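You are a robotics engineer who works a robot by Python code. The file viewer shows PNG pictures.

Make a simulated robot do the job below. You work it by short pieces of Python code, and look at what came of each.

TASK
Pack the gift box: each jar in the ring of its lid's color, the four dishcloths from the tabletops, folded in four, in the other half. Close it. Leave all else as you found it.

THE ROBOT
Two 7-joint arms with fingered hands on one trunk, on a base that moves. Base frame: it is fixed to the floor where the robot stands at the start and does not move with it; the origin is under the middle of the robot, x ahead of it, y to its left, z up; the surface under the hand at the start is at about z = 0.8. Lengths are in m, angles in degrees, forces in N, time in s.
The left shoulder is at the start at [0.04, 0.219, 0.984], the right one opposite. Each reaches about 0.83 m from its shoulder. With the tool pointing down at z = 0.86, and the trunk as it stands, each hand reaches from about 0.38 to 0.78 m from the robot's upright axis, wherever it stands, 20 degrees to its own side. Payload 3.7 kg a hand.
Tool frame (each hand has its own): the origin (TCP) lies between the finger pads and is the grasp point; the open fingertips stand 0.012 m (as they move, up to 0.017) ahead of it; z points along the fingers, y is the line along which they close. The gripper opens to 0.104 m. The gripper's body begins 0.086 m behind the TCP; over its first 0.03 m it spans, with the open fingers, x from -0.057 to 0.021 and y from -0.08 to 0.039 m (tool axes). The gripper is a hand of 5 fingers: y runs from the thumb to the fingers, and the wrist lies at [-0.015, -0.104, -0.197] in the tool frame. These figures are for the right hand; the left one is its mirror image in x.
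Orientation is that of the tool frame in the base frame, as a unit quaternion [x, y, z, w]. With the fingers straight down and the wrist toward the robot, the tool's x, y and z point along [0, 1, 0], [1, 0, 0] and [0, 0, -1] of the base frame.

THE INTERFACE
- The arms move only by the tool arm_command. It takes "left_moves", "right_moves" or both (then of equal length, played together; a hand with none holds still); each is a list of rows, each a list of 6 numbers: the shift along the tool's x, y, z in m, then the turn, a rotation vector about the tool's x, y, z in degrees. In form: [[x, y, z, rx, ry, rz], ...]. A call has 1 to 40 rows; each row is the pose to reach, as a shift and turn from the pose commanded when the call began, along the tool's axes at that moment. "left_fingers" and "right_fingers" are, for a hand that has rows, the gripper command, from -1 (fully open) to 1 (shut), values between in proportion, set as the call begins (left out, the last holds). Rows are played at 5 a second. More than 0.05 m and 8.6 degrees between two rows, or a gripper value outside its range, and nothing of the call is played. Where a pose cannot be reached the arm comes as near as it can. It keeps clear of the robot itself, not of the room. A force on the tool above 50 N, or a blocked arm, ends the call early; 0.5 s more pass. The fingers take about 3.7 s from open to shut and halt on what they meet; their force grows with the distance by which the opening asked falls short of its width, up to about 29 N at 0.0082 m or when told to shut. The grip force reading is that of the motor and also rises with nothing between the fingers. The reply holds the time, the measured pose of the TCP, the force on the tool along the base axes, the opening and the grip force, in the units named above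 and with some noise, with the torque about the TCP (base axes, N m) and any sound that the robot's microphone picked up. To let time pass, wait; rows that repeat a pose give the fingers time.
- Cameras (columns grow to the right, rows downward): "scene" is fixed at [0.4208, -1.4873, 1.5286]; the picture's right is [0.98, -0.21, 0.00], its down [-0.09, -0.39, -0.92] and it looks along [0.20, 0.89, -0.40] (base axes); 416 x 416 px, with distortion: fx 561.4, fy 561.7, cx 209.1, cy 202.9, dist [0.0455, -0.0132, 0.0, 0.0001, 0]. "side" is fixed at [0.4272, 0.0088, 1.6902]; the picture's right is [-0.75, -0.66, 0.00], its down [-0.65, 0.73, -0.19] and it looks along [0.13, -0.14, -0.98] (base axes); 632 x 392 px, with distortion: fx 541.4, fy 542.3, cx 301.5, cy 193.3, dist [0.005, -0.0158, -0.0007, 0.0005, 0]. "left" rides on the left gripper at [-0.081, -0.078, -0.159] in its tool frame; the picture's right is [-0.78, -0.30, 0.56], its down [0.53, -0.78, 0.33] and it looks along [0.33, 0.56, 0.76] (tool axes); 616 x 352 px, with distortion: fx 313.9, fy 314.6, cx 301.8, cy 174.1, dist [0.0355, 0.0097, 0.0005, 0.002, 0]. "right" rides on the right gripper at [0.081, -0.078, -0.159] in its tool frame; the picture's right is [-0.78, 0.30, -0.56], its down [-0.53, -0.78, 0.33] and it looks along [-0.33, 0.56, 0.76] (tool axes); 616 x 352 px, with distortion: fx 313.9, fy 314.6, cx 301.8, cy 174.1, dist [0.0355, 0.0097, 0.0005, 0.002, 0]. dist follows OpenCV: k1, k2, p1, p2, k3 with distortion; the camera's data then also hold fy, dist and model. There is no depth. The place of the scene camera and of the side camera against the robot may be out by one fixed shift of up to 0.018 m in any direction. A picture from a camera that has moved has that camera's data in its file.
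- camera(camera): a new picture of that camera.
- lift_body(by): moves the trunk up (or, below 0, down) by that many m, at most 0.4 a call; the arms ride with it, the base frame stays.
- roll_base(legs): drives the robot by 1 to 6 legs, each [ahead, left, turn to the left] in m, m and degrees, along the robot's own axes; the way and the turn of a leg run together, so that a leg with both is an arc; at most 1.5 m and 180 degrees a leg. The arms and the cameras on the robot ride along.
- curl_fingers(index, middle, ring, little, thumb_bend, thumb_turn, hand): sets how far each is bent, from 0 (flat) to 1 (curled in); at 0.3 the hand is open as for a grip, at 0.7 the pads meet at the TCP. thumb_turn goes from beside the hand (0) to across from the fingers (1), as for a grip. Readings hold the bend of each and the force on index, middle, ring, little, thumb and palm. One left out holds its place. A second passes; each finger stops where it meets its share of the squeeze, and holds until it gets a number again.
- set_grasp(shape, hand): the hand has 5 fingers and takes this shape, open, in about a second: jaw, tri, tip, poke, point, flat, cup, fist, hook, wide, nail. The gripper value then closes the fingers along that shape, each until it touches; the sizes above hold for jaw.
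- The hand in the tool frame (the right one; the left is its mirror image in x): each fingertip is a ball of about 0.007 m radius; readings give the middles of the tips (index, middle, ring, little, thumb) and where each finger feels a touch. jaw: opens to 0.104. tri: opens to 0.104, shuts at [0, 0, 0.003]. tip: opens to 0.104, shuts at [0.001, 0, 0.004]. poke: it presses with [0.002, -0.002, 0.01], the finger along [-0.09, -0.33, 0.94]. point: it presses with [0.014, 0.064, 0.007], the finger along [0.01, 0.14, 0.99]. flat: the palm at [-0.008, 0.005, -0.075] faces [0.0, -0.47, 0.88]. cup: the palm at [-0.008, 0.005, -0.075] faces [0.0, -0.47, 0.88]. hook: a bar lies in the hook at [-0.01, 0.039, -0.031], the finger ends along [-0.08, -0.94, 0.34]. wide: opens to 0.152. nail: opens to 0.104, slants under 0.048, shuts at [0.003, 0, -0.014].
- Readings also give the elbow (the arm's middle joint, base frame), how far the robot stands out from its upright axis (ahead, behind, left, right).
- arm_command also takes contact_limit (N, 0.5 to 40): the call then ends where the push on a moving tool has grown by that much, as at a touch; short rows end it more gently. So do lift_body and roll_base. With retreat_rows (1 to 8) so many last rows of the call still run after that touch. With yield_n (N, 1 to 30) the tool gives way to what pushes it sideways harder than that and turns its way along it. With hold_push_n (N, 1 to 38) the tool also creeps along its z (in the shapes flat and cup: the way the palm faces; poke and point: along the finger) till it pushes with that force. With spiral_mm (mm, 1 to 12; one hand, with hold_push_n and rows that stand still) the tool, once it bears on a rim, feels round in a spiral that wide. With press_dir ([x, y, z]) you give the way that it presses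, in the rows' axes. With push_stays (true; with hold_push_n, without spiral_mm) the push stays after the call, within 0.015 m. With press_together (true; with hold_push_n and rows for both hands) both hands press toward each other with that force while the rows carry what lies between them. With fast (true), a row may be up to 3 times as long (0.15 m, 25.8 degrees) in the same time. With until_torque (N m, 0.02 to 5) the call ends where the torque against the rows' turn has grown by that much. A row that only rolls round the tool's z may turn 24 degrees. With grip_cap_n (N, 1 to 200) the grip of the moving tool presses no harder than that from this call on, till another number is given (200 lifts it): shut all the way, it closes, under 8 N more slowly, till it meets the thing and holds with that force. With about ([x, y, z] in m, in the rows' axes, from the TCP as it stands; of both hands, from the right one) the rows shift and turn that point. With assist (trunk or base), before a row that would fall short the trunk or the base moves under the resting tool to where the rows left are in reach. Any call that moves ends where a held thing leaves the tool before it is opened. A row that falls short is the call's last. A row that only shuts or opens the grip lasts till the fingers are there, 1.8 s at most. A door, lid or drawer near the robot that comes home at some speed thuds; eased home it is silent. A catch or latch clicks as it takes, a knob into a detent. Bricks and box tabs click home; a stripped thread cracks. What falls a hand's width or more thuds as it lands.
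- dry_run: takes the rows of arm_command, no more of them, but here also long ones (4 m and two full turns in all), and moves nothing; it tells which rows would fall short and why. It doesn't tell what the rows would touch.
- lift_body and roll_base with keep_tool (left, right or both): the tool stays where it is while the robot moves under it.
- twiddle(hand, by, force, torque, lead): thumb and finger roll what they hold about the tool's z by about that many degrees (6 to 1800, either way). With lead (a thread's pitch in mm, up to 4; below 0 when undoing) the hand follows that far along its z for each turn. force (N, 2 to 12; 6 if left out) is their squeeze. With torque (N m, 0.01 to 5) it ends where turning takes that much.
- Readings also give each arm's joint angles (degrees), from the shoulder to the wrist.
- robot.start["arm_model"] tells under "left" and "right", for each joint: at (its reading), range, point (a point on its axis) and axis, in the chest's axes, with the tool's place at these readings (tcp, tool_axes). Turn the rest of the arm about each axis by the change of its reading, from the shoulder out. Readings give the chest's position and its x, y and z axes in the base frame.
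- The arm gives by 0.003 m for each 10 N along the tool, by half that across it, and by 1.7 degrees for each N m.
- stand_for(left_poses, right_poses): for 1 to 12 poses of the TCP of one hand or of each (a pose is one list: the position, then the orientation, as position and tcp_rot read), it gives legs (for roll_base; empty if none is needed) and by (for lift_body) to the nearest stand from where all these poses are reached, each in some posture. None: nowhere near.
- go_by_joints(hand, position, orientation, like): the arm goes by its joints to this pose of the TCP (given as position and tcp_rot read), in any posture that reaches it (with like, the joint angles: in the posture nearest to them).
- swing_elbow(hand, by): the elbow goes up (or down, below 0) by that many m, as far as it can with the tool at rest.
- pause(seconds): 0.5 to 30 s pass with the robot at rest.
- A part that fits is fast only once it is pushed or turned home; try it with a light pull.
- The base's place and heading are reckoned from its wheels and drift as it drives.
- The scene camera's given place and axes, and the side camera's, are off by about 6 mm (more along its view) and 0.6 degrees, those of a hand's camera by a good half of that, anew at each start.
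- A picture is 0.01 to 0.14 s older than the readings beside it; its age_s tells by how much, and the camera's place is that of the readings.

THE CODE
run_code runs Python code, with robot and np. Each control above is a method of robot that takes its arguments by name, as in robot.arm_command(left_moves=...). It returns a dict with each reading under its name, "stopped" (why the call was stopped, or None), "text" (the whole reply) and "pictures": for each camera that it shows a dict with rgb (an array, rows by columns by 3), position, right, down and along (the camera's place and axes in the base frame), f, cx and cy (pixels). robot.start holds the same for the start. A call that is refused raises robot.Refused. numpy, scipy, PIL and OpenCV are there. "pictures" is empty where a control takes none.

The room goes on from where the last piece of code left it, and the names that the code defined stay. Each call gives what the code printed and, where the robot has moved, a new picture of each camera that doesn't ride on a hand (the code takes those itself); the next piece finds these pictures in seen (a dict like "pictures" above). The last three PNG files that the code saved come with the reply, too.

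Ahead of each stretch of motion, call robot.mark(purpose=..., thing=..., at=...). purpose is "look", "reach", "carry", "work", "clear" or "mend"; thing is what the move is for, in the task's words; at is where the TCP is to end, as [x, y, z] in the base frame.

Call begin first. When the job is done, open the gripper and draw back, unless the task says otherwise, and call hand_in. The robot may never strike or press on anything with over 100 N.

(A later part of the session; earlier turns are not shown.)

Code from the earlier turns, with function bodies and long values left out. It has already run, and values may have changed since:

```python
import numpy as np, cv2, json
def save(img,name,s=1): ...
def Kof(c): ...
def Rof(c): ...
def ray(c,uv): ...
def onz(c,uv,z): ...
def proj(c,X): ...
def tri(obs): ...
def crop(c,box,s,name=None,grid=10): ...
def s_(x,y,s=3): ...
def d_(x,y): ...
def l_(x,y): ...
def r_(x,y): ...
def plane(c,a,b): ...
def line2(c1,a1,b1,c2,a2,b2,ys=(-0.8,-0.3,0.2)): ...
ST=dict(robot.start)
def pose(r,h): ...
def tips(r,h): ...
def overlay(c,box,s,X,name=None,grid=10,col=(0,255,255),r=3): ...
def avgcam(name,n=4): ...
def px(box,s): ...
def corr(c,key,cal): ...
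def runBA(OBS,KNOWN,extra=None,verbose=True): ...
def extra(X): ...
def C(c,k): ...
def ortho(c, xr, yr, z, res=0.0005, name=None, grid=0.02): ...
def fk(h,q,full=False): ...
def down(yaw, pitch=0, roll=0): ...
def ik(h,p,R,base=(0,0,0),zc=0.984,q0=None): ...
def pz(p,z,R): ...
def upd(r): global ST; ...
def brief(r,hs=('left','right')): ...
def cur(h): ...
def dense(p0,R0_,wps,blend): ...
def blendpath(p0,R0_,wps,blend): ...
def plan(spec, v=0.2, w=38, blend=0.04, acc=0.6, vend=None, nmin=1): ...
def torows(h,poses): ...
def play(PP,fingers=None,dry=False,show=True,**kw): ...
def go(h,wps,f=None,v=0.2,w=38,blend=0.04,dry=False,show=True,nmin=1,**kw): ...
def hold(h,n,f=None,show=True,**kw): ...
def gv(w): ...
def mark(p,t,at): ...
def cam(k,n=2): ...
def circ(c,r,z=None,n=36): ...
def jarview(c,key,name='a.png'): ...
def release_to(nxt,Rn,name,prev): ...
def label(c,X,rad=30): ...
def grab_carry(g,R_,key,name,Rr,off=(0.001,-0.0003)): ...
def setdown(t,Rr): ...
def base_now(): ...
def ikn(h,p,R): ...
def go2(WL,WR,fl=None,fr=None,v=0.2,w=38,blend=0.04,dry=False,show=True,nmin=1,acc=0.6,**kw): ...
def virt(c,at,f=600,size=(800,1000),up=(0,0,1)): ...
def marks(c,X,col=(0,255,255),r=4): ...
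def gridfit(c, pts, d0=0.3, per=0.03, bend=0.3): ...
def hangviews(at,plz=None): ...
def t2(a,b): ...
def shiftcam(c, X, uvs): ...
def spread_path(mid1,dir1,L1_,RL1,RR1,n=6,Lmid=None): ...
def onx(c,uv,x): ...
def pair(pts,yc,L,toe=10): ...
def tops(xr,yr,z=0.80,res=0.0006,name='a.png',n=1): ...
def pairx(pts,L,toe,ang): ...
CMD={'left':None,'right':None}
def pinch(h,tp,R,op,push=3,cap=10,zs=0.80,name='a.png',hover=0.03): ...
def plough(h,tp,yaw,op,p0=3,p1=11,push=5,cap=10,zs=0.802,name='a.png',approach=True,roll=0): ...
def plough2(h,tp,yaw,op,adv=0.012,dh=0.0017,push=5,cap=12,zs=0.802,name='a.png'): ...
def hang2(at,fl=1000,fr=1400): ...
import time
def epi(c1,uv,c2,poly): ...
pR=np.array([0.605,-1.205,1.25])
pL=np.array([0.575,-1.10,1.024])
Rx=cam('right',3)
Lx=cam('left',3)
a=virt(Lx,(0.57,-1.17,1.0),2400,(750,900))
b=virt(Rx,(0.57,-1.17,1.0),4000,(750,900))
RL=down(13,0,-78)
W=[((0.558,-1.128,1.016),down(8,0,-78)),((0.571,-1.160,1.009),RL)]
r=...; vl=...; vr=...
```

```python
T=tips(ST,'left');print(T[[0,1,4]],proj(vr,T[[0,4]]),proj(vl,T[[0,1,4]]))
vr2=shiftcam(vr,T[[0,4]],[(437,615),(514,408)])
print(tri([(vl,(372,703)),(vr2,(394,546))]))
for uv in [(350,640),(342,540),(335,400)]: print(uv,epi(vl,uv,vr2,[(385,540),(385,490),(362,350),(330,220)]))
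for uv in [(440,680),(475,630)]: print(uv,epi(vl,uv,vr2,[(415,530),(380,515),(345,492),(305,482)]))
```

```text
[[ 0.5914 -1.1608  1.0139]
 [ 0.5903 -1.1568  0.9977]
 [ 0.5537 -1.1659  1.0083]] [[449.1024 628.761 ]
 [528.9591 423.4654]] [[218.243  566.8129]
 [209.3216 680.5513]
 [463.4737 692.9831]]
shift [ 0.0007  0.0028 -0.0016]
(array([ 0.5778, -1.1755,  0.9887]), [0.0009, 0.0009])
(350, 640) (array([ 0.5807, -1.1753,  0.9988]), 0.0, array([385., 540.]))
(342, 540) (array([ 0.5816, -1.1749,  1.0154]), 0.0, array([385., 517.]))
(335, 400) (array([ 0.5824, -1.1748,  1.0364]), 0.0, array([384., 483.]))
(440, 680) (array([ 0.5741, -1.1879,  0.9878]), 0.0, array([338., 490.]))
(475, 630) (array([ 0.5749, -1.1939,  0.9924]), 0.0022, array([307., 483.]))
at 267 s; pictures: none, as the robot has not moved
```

```python
r=go('left',[((0.5775,-1.1865,1.004),down(11,0,-78))],v=0.05,show=False)
time.sleep(1)
ca=cam('left',1);cra=cam('right',1)
r=hold('left',6,f=1,grip_cap_n=10)
vl,vr=hang2((0.58,-1.18,1.02),1500,2600)
```

```text
t 271.7 stopped: None base [0.1691, -1.0816, 0.1] chest z 1.1336
  left [ 0.5776 -1.1864  1.0046] yaw 11.1 z [ 0.19 -0.96 -0.2 ] F [0.5, 1.1, -0.2] w 0.0 gf 9.6 [0.1, 0.0, 0.0, 0.0, 0.0, 0.0] 
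     q [27.8, 18.1, -53.7, 131.4, -0.7, -56.8, 116.6] elb [0.3659, -0.78, 0.8691]
  >> left joints allow a turn about the tool's z of: [330.0, -100.0]
  >> stops so far: 1
at 272 s; pictures: scene, side, a.png
```

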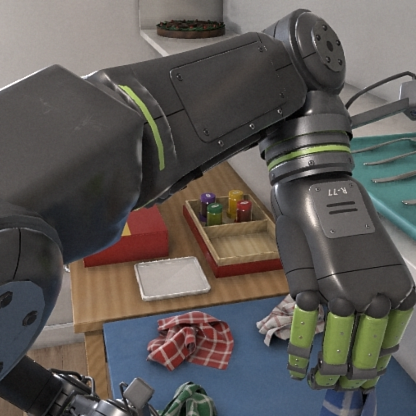

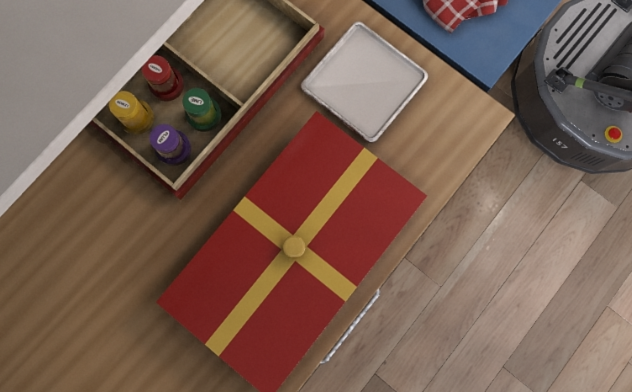

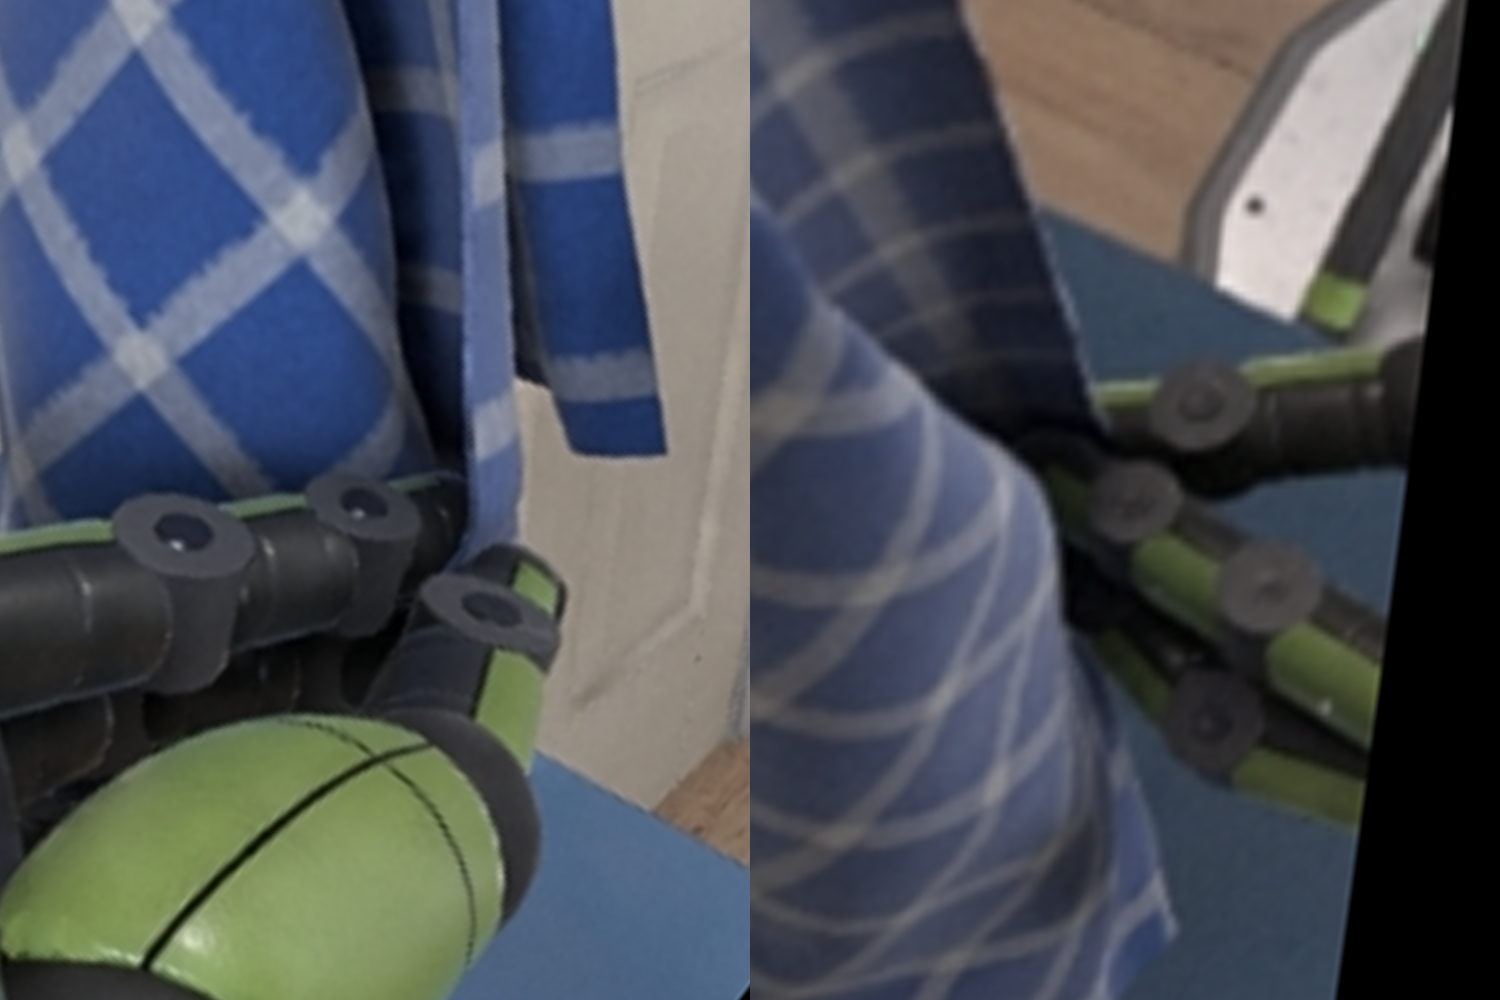

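```python
WL,WR=spread_path((0.60,-1.11,1.15),(0,-1,0),0.228,down(-8,12),down(-5,12),Lmid=0.014)
r=go2(WL,WR,dry=True,v=0.15)
if 'fall short' not in r['text']:
    mark('work','blue dishcloth',(0.60,-1.11,1.15))
    r=go2(WL,WR,v=0.15)
    time.sleep(3)
    vl,vr=hang2((0.60,-1.11,1.04),700,700)
```

```text
13 every row is in reach
left fingertips at the last pose, as now bent (base frame): [[0.601, -1.003, 1.147], [0.603, -0.985, 1.147], [0.604, -0.969, 1.151], [0.606, -0.954, 1.163], [0.594, -0.995, 1.145]]
right fingertips at the last pose, as now bent (base frame): [[0.608, -1.217, 1.147], [0.599, -1.235, 1.146], [0.597, -1.25, 1.15], [0.595, -1.266, 1.162], [0.597, -1.221, 1.146]]
t 275.5 stopped: None base [0.1691, -1.0816, 0.1] chest z 1.1326
  left [ 0.6008 -0.9958  1.1505] yaw -7.9 z [ 0.2  -0.03 -0.98] F [0.1, -1.9, 0.6] w 0.0 gf 9.9 [0.0, 0.0, 0.0, 0.0, 0.1, 0.1] 
     q [103.0, 35.5, -62.0, 123.0, 69.6, -103.3, 71.9] elb [0.4719, -0.694, 1.203]
  right [ 0.6    -1.2238  1.1498] yaw -5.3 z [ 0.21 -0.02 -0.98] F [0.2, 1.4, -0.5] w 0.0 gf 10.2 [0.1, 0.0, 0.0, 0.0, 0.0, 0.1] 
     q [147.1, 42.1, -111.9, 125.4, -95.2, 77.0, -93.6] elb [0.3519, -1.501, 1.337]
  >> left joints allow a turn about the tool's z of: [220.0, -140.0]
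  >> right joints allow a turn about the tool's z of: [300.0, -50.0]
  >> stops so far: 1
at 278 s; pictures: scene, side, a.png
```

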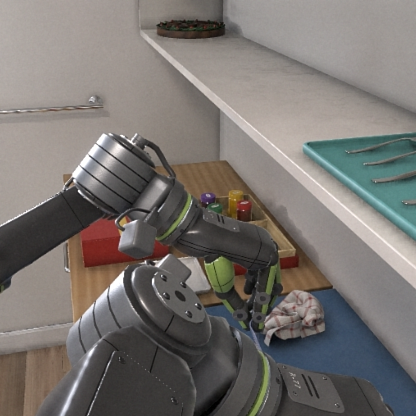

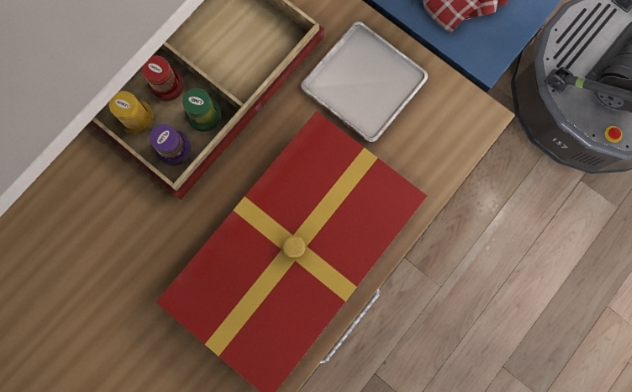

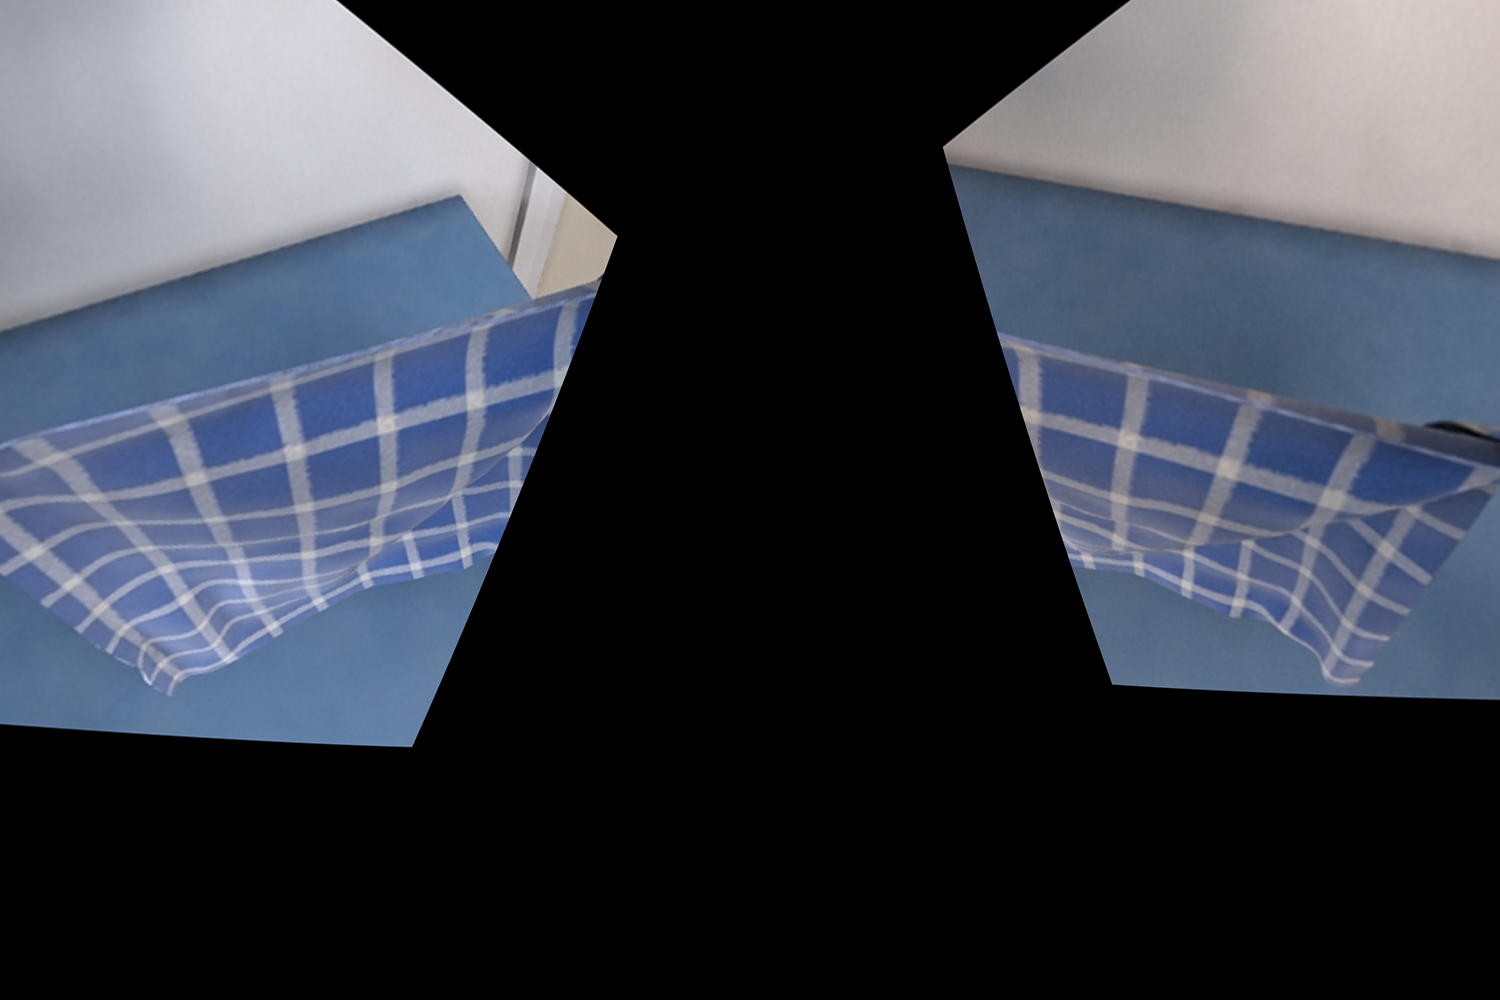

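```python
Rx=cam('right',2);Lx=cam('left',2)
save(np.vstack([cv2.resize(Lx['rgb'],None,fx=2.2,fy=2.2,interpolation=cv2.INTER_CUBIC),cv2.resize(Rx['rgb'],None,fx=2.2,fy=2.2,interpolation=cv2.INTER_CUBIC)]),'b.png')
```

```text
at 278 s; pictures: b.png
```

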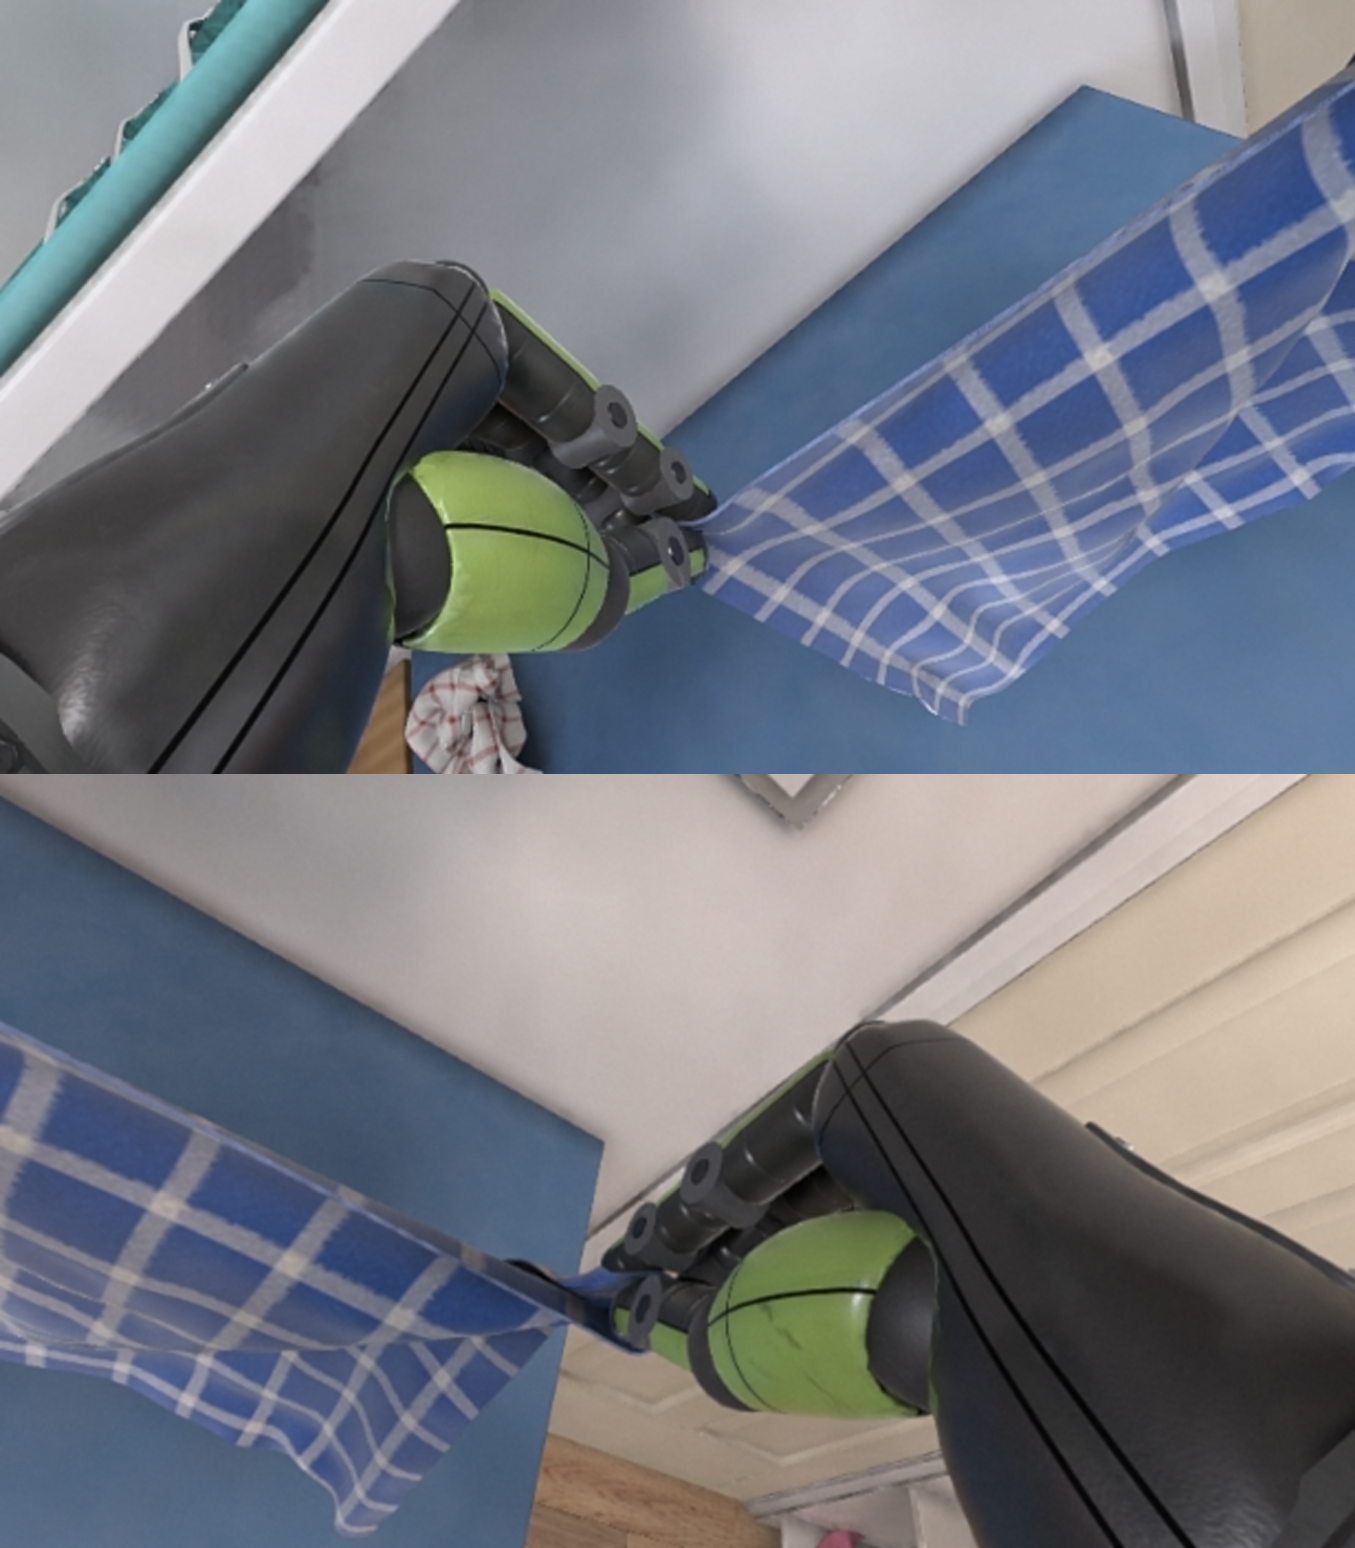

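```python
def lay(pts,yc,L,toeL=8,toeR=8):
    return [((x,yc+L/2,z),down(-toeL,pt)) for x,z,pt in pts],[((x,yc-L/2,z),down(toeR,pt)) for x,z,pt in pts]
WL,WR=lay([(0.69,1.10,26),(0.78,1.082,28)],-1.11,0.221,8,0)
r=go2(WL,WR,dry=True,v=0.12)
for p,R in WR: print(ikn('right',np.array(p),R))
WL2,WR2=lay([(0.75,1.035,28),(0.63,0.935,22),(0.56,0.895,18)],-1.11,0.221,8,0)
r=go2(WL+WL2,WR+WR2,dry=True,v=0.12)
```

```text
10 every row is in reach
left fingertips at the last pose, as now bent (base frame): [[0.782, -1.007, 1.079], [0.783, -0.988, 1.078], [0.784, -0.972, 1.082], [0.782, -0.957, 1.094], [0.776, -0.998, 1.076]]
right fingertips at the last pose, as now bent (base frame): [[0.787, -1.214, 1.08], [0.782, -1.233, 1.078], [0.78, -1.248, 1.083], [0.776, -1.264, 1.094], [0.778, -1.221, 1.078]]
(array([ 133.,   42., -118.,  125., -129.,   67.,  -85.]), 0.0, array([ 0.4 , -1.5 ,  1.29]))
(array([ 124.,   36., -120.,  107., -136.,   57.,  -88.]), 0.0, array([ 0.44, -1.47,  1.27]))
21 right hand would fall short: row 20, 21 (row 20: joint 4 at its end (1 is at the shoulder); short by 0.015 m and 1.0 degrees; the last pose is in reach with the trunk moved by 0.05 m; with assist the robot looks for a place from which the rows are in reach)
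left fingertips at the last pose, as now bent (base frame): [[0.561, -1.006, 0.892], [0.562, -0.988, 0.892], [0.564, -0.972, 0.896], [0.564, -0.957, 0.908], [0.555, -0.997, 0.89]]
right fingertips at the last pose, as now bent (base frame): [[0.567, -1.213, 0.892], [0.562, -1.232, 0.89], [0.56, -1.247, 0.895], [0.558, -1.263, 0.907], [0.558, -1.22, 0.891]]
at 278 s; pictures: scene, side
```

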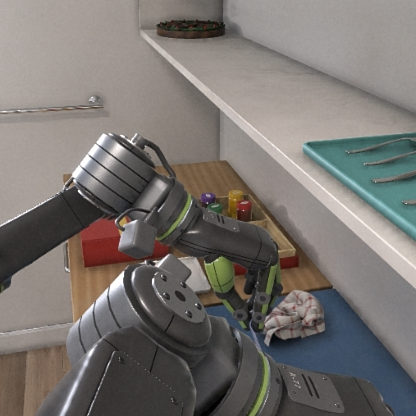

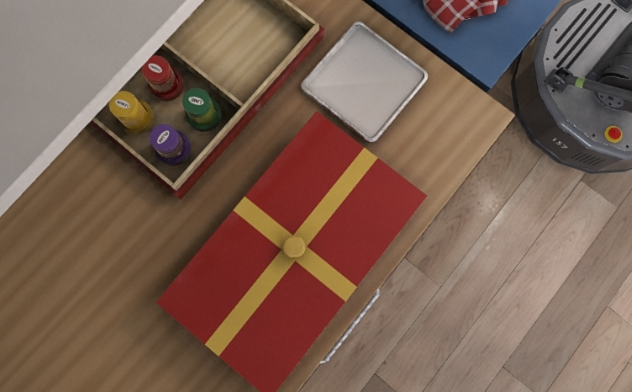

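```python
WL2,WR2=lay([(0.752,1.035,28),(0.64,0.94,20),(0.57,0.90,8)],-1.11,0.221,8,0)
r=go2(WL+WL2,WR+WR2,dry=True,v=0.12)
if 'fall short' not in r['text']:
    mark('work','blue dishcloth',(0.57,-1.11,0.90))
    go2(WL,WR,v=0.12,show=False)
    r=go2(WL2,WR2,v=0.12)
    time.sleep(1)
    Lx,Rx=tops((0.50,0.85),(-1.30,-0.92),0.803,0.0005)
```

```text
21 every row is in reach
left fingertips at the last pose, as now bent (base frame): [[0.571, -1.006, 0.897], [0.571, -0.988, 0.897], [0.574, -0.972, 0.901], [0.576, -0.958, 0.913], [0.564, -0.997, 0.896]]
right fingertips at the last pose, as now bent (base frame): [[0.576, -1.213, 0.896], [0.571, -1.232, 0.895], [0.57, -1.247, 0.9], [0.571, -1.263, 0.912], [0.567, -1.22, 0.896]]
t 284.4 stopped: None base [0.1691, -1.0816, 0.1] chest z 1.1343
  left [ 0.5702 -0.9987  0.9   ] yaw -7.9 z [ 0.14 -0.02 -0.99] F [0.1, 0.7, 0.7] w 0.0 gf 9.5 [0.0, 0.0, 0.0, 0.1, 0.0, 0.1] 
     q [69.6, 40.1, -82.6, 138.2, 30.0, -94.1, 83.5] elb [0.4531, -0.674, 1.0479]
  right [ 0.5698 -1.2208  0.9003] yaw -0.4 z [ 0.14 -0.01 -0.99] F [0.1, -0.6, -0.5] w 0.0 gf 9.9 [0.0, 0.0, 0.0, 0.1, 0.0, 0.0] 
     q [111.9, 39.9, -127.5, 141.4, -143.5, 76.6, -65.1] elb [0.4509, -1.493, 1.2183]
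  >> left joints allow a turn about the tool's z of: [250.0, -80.0]
  >> right joints allow a turn about the tool's z of: [290.0, -50.0]
  >> stops so far: 1
at 284 s; pictures: scene, side, a.png
```

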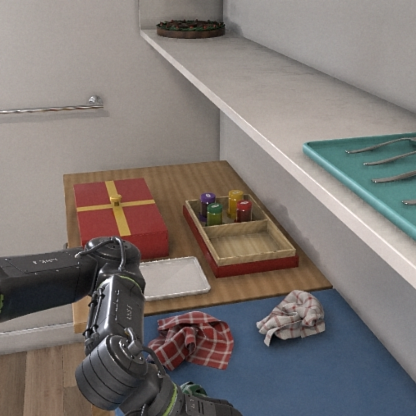

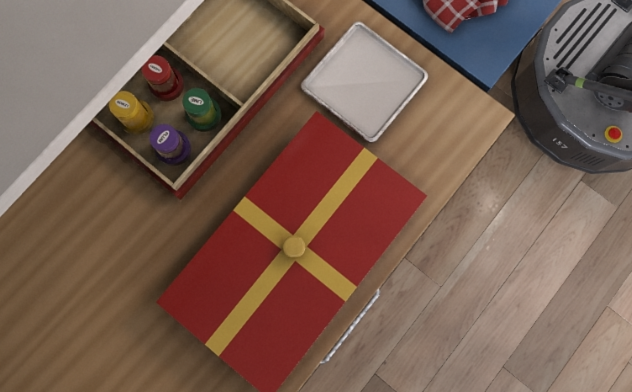

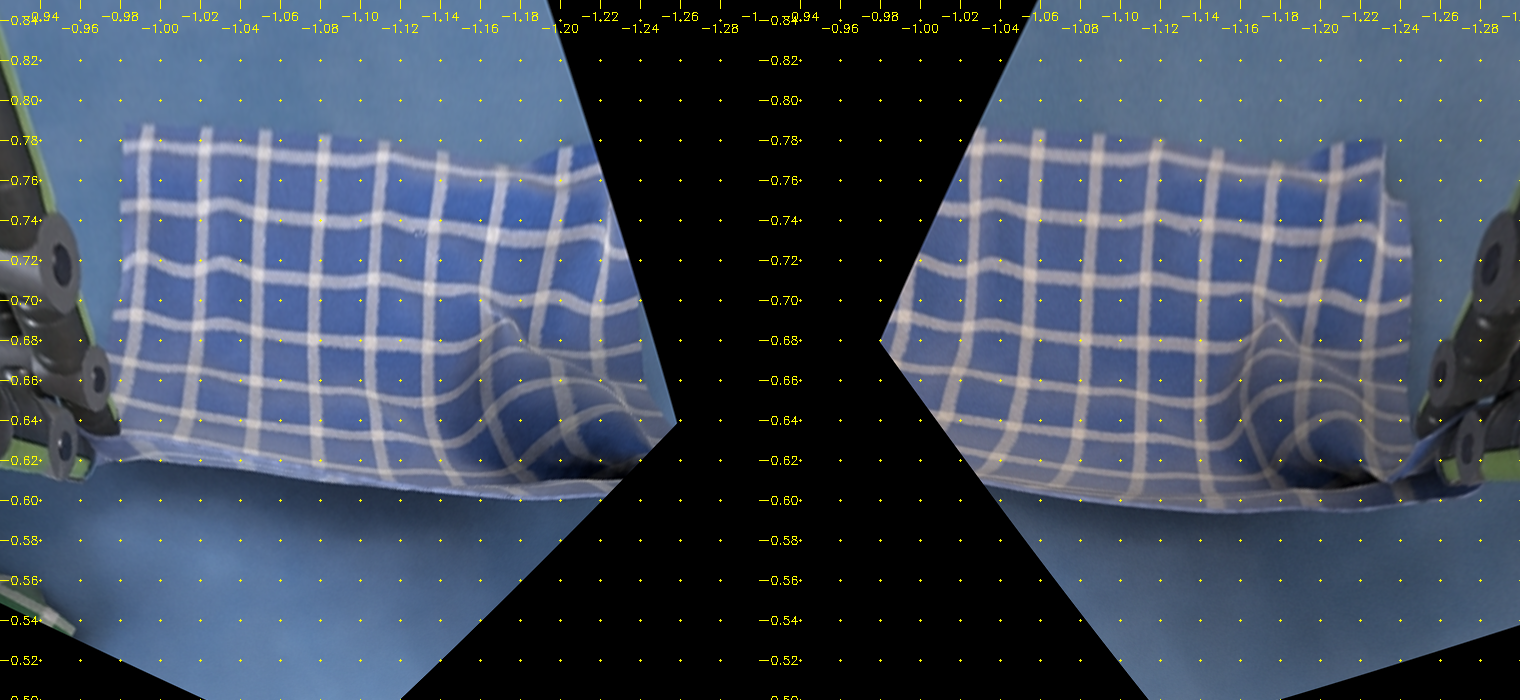

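```python
Rx=cam('right',3)
a=virt(Rx,(0.75,-1.22,0.80),2600,(750,800));b=virt(Rx,(0.59,-1.20,0.87),1500,(750,800))
save(np.hstack([a['rgb'],b['rgb']]),'a.png')
```

```text
at 284 s; pictures: a.png
```

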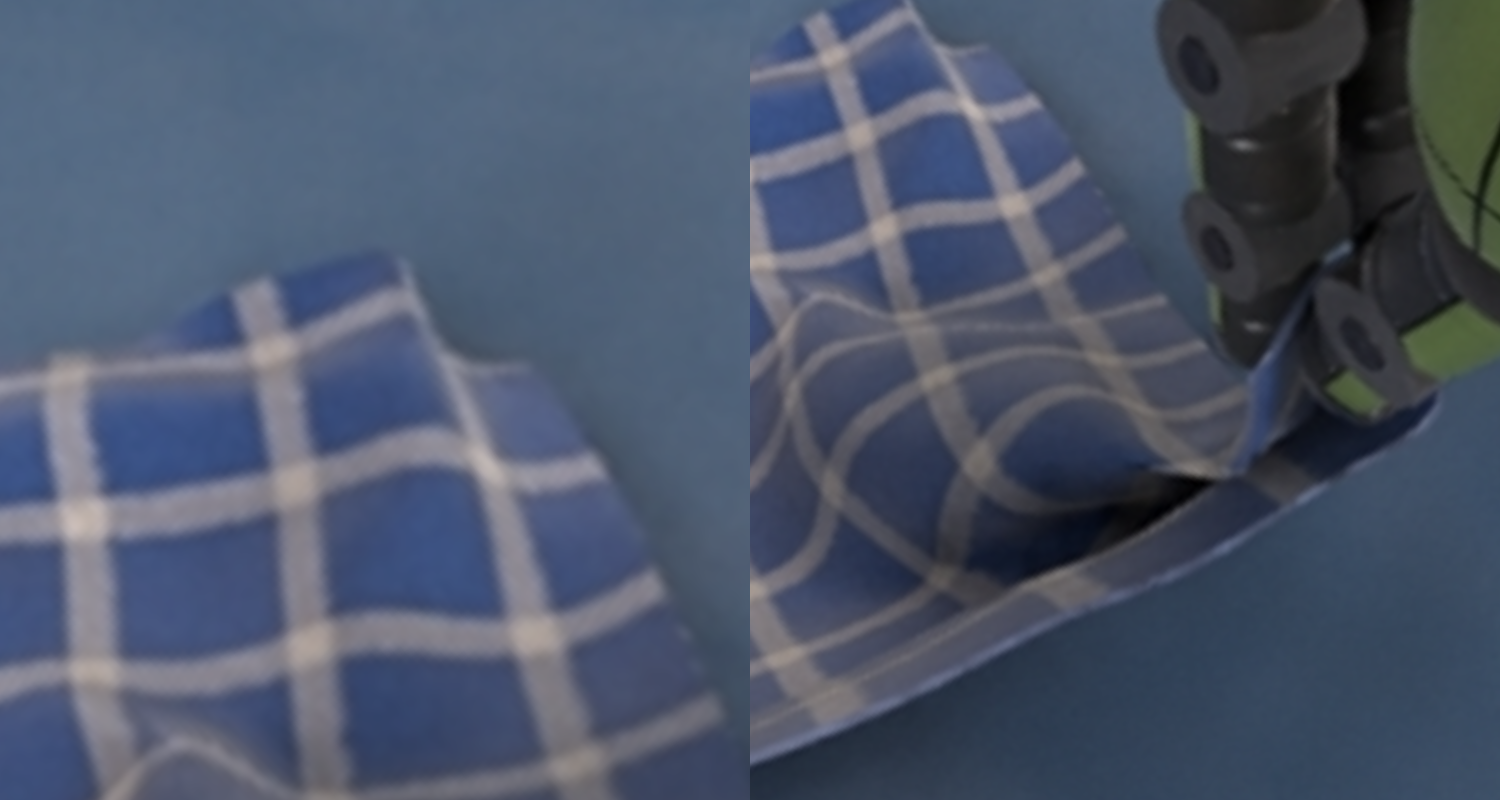

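```python
mark('work','blue dishcloth',(0.52,-1.11,0.90))
r=upd(robot.roll_base(legs=[[-0.05,0,0]]));CMD['left']=CMD['right']=None;brief(r,('left','right'))
time.sleep(1)
Lx,Rx=tops((0.47,0.82),(-1.30,-0.92),0.803,0.0005)
```

```text
t 285.9 stopped: None base [0.122, -1.0823, -0.3] chest z 1.1341
  left [ 0.5195 -0.9991  0.9003] yaw -8.0 z [ 0.14 -0.02 -0.99] F [0.5, 0.3, 0.3] w 0.0 gf 9.7 [0.1, 0.0, 0.0, 0.1, 0.0, 0.1] 
     q [69.7, 40.1, -82.6, 138.2, 30.0, -94.0, 83.5] elb [0.403, -0.6741, 1.0488]
  right [ 0.5191 -1.221   0.9011] yaw -0.5 z [ 0.14 -0.   -0.99] F [-0.5, -0.5, -0.4] w 0.0 gf 10.0 [0.1, 0.0, 0.0, 0.1, 0.0, 0.0] 
     q [111.9, 39.9, -127.4, 141.2, -143.5, 76.6, -65.2] elb [0.4, -1.493, 1.2179]
  >> stops so far: 1
at 286 s; pictures: scene, side, a.png
```

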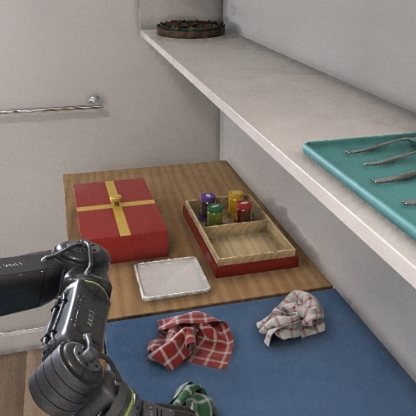

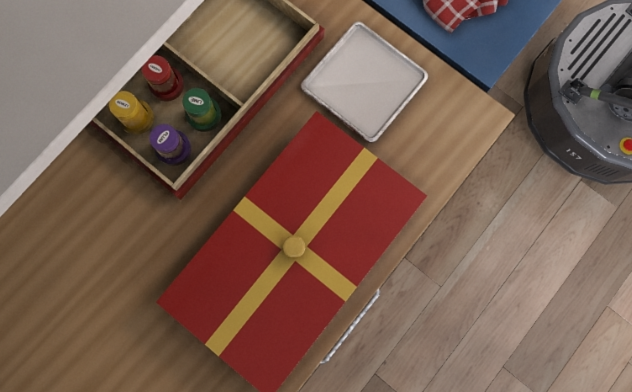

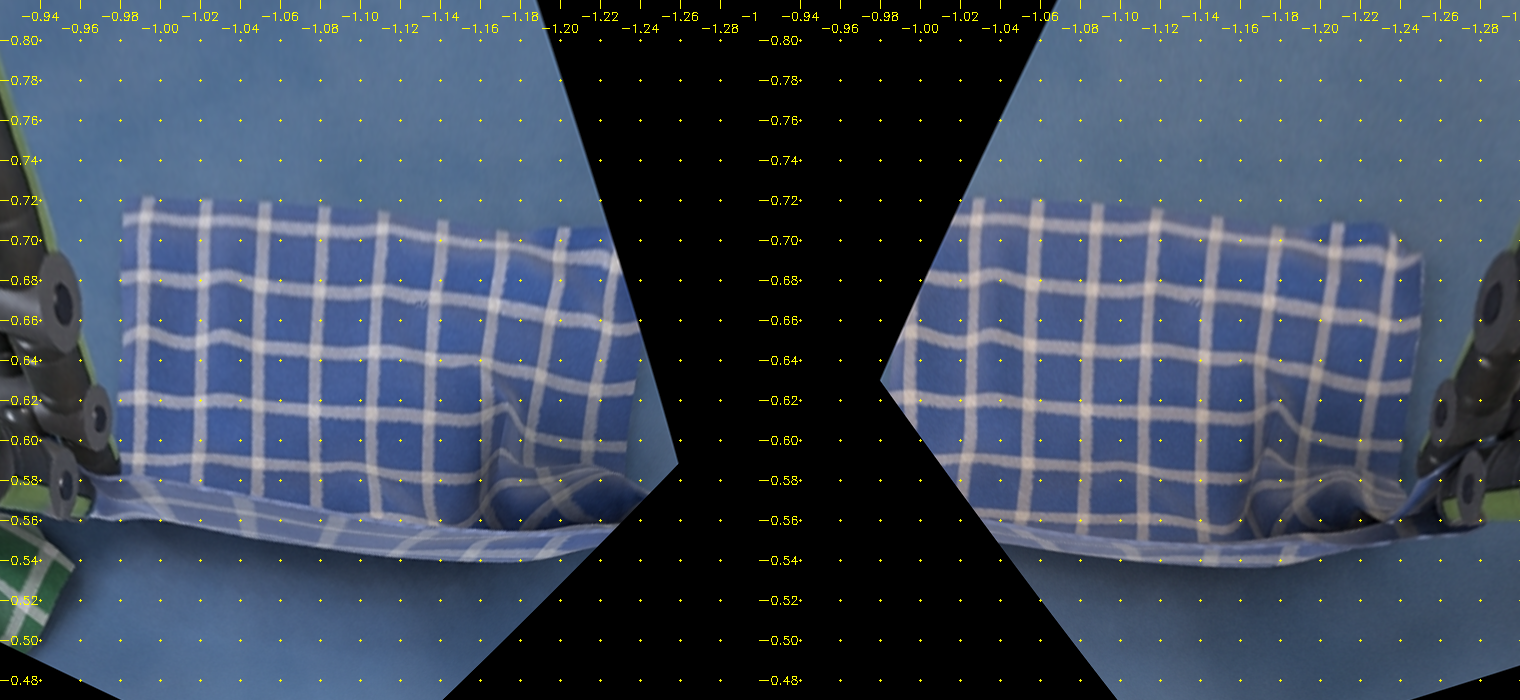

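```python
def pairy(pts,L,toeL,toeR,ang):
    WL=[];WR=[]
    e=np.array([-np.sin(np.radians(ang)),np.cos(np.radians(ang)),0])
    for x,y,z,pt in pts:
        m=np.array([x,y,z]);WL.append((m+e*L/2,down(ang-toeL,pt)));WR.append((m-e*L/2,down(ang+toeR,pt)))
    return WL,WR
WL,WR=pairy([(0.565,-1.110,0.916,6),(0.63,-1.112,0.897,2),(0.672,-1.114,0.858,-2),(0.686,-1.115,0.828,-4)],0.224,6,4,-4)
r=go2(WL,WR,dry=True,v=0.1)
if 'fall short' not in r['text']:
    mark('work','blue dishcloth',(0.686,-1.115,0.828))
    r=go2(WL,WR,v=0.1,blend=0.03)
    time.sleep(1)
    Lx,Rx=tops((0.50,0.78),(-1.30,-0.92),0.805,0.0005)
```

```text
12 every row is in reach
left fingertips at the last pose, as now bent (base frame): [[0.694, -1.01, 0.824], [0.695, -0.992, 0.825], [0.699, -0.976, 0.828], [0.703, -0.962, 0.84], [0.687, -1.001, 0.825]]
right fingertips at the last pose, as now bent (base frame): [[0.683, -1.22, 0.822], [0.679, -1.239, 0.822], [0.679, -1.254, 0.827], [0.682, -1.27, 0.839], [0.676, -1.227, 0.825]]
t 289.3 stopped: None base [0.1222, -1.0823, -0.3] chest z 1.1341
  left [ 0.6943 -1.0033  0.8282] yaw -10.1 z [-0.07  0.01 -1.  ] F [-0.3, 0.4, 0.5] w 0.0 gf 10.1 [0.0, 0.0, 0.0, 0.0, 0.1, 0.0] 
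     q [70.7, 28.2, -80.5, 88.2, 46.7, -68.5, 53.9] elb [0.437, -0.7319, 1.0421]
  right [ 0.6784 -1.2269  0.8276] yaw -0.1 z [-0.07  0.   -1.  ] F [-0.2, -0.5, -0.5] w 0.0 gf 9.8 [0.0, 0.0, 0.0, 0.0, 0.0, 0.0] 
     q [100.5, 31.3, -124.3, 95.7, -121.4, 49.5, -97.6] elb [0.4382, -1.4529, 1.1741]
  >> left joints allow a turn about the tool's z of: [100.0, -100.0]
  >> right joints allow a turn about the tool's z of: [120.0, -30.0]
  >> stops so far: 1
at 289 s; pictures: scene, side, a.png
```

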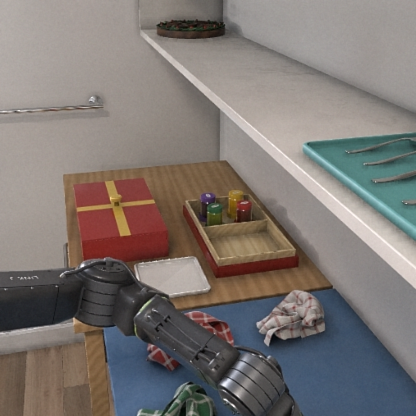

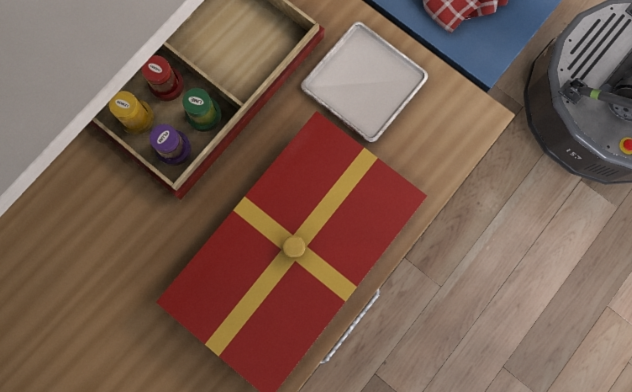

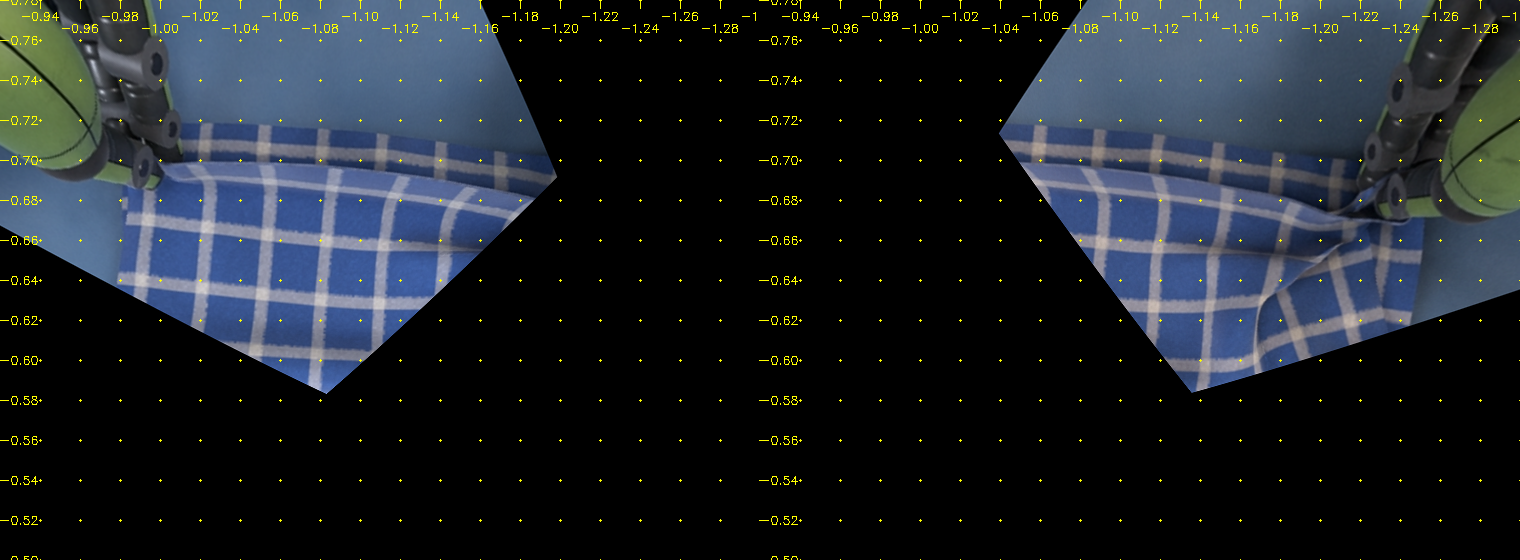

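```python
WL=[((0.704,-1.003,0.824),down(-10,-14))];WR=[((0.692,-1.229,0.824),down(0,-14))]
r=go2(WL,WR,dry=True,v=0.05)
if 'fall short' not in r['text']:
    go2(WL,WR,v=0.05,w=20,show=False)
    mark('clear','blue dishcloth',(0.66,-1.0,0.92))
    hold(['left','right'],4,f=gv(0.03),show=False)
    WL=[((0.712,-0.995,0.86),down(-10,-8)),((0.66,-1.02,0.93),down(-25,0))];WR=[((0.70,-1.237,0.86),down(0,-8)),((0.60,-1.27,0.95),down(15,0))]
    r=go2(WL,WR,v=0.12)
    time.sleep(1)
    Lx,Rx=tops((0.52,0.78),(-1.30,-0.92),0.806,0.0005)
```

```text
2 every row is in reach
left fingertips at the last pose, as now bent (base frame): [[0.703, -1.01, 0.82], [0.705, -0.992, 0.82], [0.709, -0.976, 0.825], [0.716, -0.962, 0.836], [0.697, -1.0, 0.822]]
right fingertips at the last pose, as now bent (base frame): [[0.697, -1.222, 0.817], [0.692, -1.241, 0.818], [0.693, -1.256, 0.824], [0.697, -1.272, 0.835], [0.689, -1.229, 0.821]]
t 294.7 stopped: None base [0.1222, -1.0823, -0.3] chest z 1.135
  left [ 0.6616 -1.0206  0.9305] yaw -25.0 z [ 0.  0. -1.] F [0.1, 1.0, 1.0] w 0.0297 gf 0.1 [0.1, 0.0, 0.0, 0.0, 0.0, 0.0] 
     q [78.2, 33.3, -75.7, 101.0, 56.8, -71.5, 43.1] elb [0.4339, -0.706, 1.084]
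  right [ 0.6009 -1.2705  0.9491] yaw 14.7 z [-0. -0. -1.] F [-0.2, -0.3, -0.3] w 0.0294 gf 0.0 [0.0, 0.1, 0.0, 0.0, 0.0, 0.0] 
     q [119.7, 52.8, -123.6, 119.9, -112.6, 51.2, -118.4] elb [0.3439, -1.5448, 1.2271]
  >> left joints allow a turn about the tool's z of: [130.0, -150.0]
  >> right joints allow a turn about the tool's z of: [320.0, -20.0]
  >> stops so far: 1
at 295 s; pictures: scene, side, a.png
```

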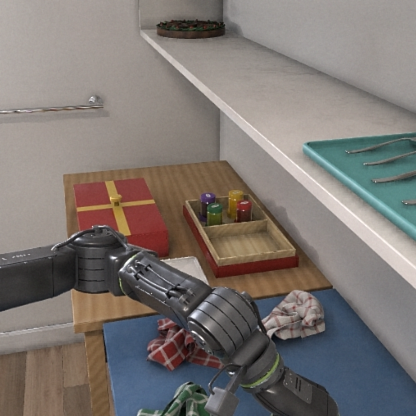

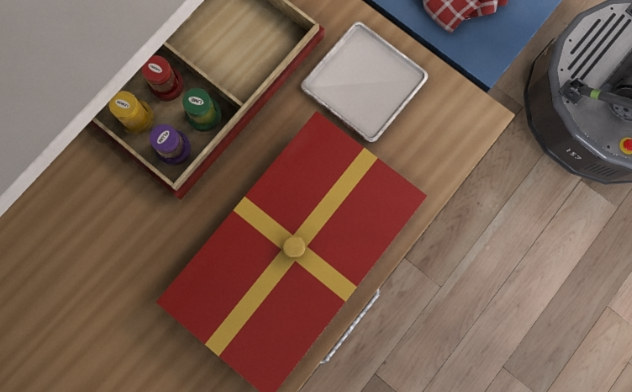

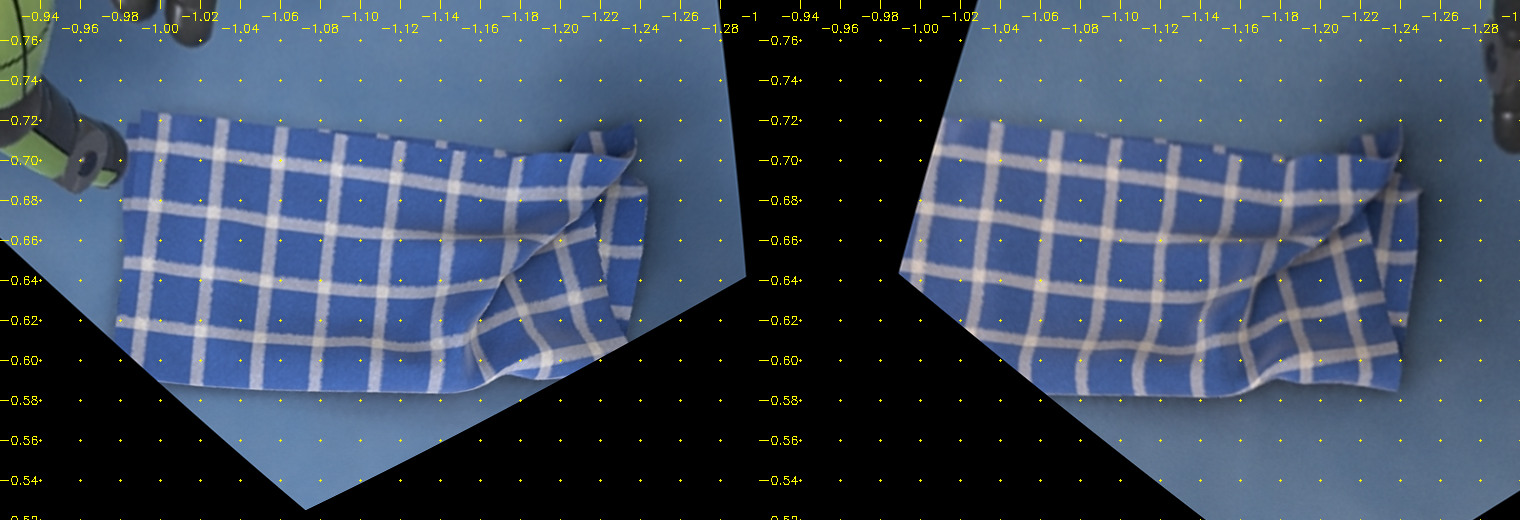

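```python
R=down(-95,1.2);tp=(0.647,-1.116)
print(ikn('left',np.array([*tp,0.81]),R))
W=[((0.65,-1.09,0.89),down(-75,1)),((*tp,0.85),R),((*tp,0.826),R)]
r=go('left',W,dry=True)
if 'fall short' not in r['text']:
    mark('reach','blue dishcloth',(*tp,0.812))
    go('left',W,f=gv(0.056),v=0.12,blend=0.03,show=False)
    r=go('left',[((*tp,0.80),R)],v=0.04,contact_limit=3)
    print(tips(r,'left'))
    time.sleep(0.5)
    Lx=cam('left',1);Rx=cam('right',1)
    save(np.hstack([virt(Lx,(*tp,0.81),1100,(750,700))['rgb'],virt(Rx,(*tp,0.81),1500,(750,700))['rgb']]),'a.png')
```

```text
(array([ 62.,  11., -63.,  62.,  87., -71., -56.]), 0.0, array([ 0.45, -0.82,  1.  ]))
12 every row is in reach
left fingertips at the last pose, as now bent (base frame): [[0.64, -1.137, 0.823], [0.657, -1.139, 0.823], [0.673, -1.14, 0.827], [0.687, -1.144, 0.839], [0.65, -1.093, 0.823]]
t 299.5 stopped: stopped in row 3 (left hand): the force on the tool changed by as much as was asked; the commanded pose now lies on the row's line, as far along as the tool got base [0.1222, -1.0823, -0.3] chest z 1.1341
  left [ 0.6474 -1.1157  0.8139] yaw -95.2 z [-0.   -0.02 -1.  ] F [0.0, -0.1, 1.2] w 0.0548 gf 0.0 [0.0, 0.0, 0.0, 0.1, 0.1, 0.0] 
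     q [68.4, 13.6, -74.6, 62.8, 97.3, -64.8, -55.7] elb [0.4559, -0.8081, 1.0241]
  >> left joints allow a turn about the tool's z of: [40.0, -160.0]
  >> stops so far: 1
  >> stopped in row 3 (left hand): the force on the tool changed by as much as was asked; the commanded pose now lies on the row's line, as far along as the tool got
[[ 0.6386 -1.151   0.8103]
 [ 0.6557 -1.1519  0.8106]
 [ 0.6707 -1.1529  0.8146]
 [ 0.686  -1.1568  0.8278]
 [ 0.6509 -1.0796  0.81  ]]
at 300 s; pictures: scene, side, a.png
```

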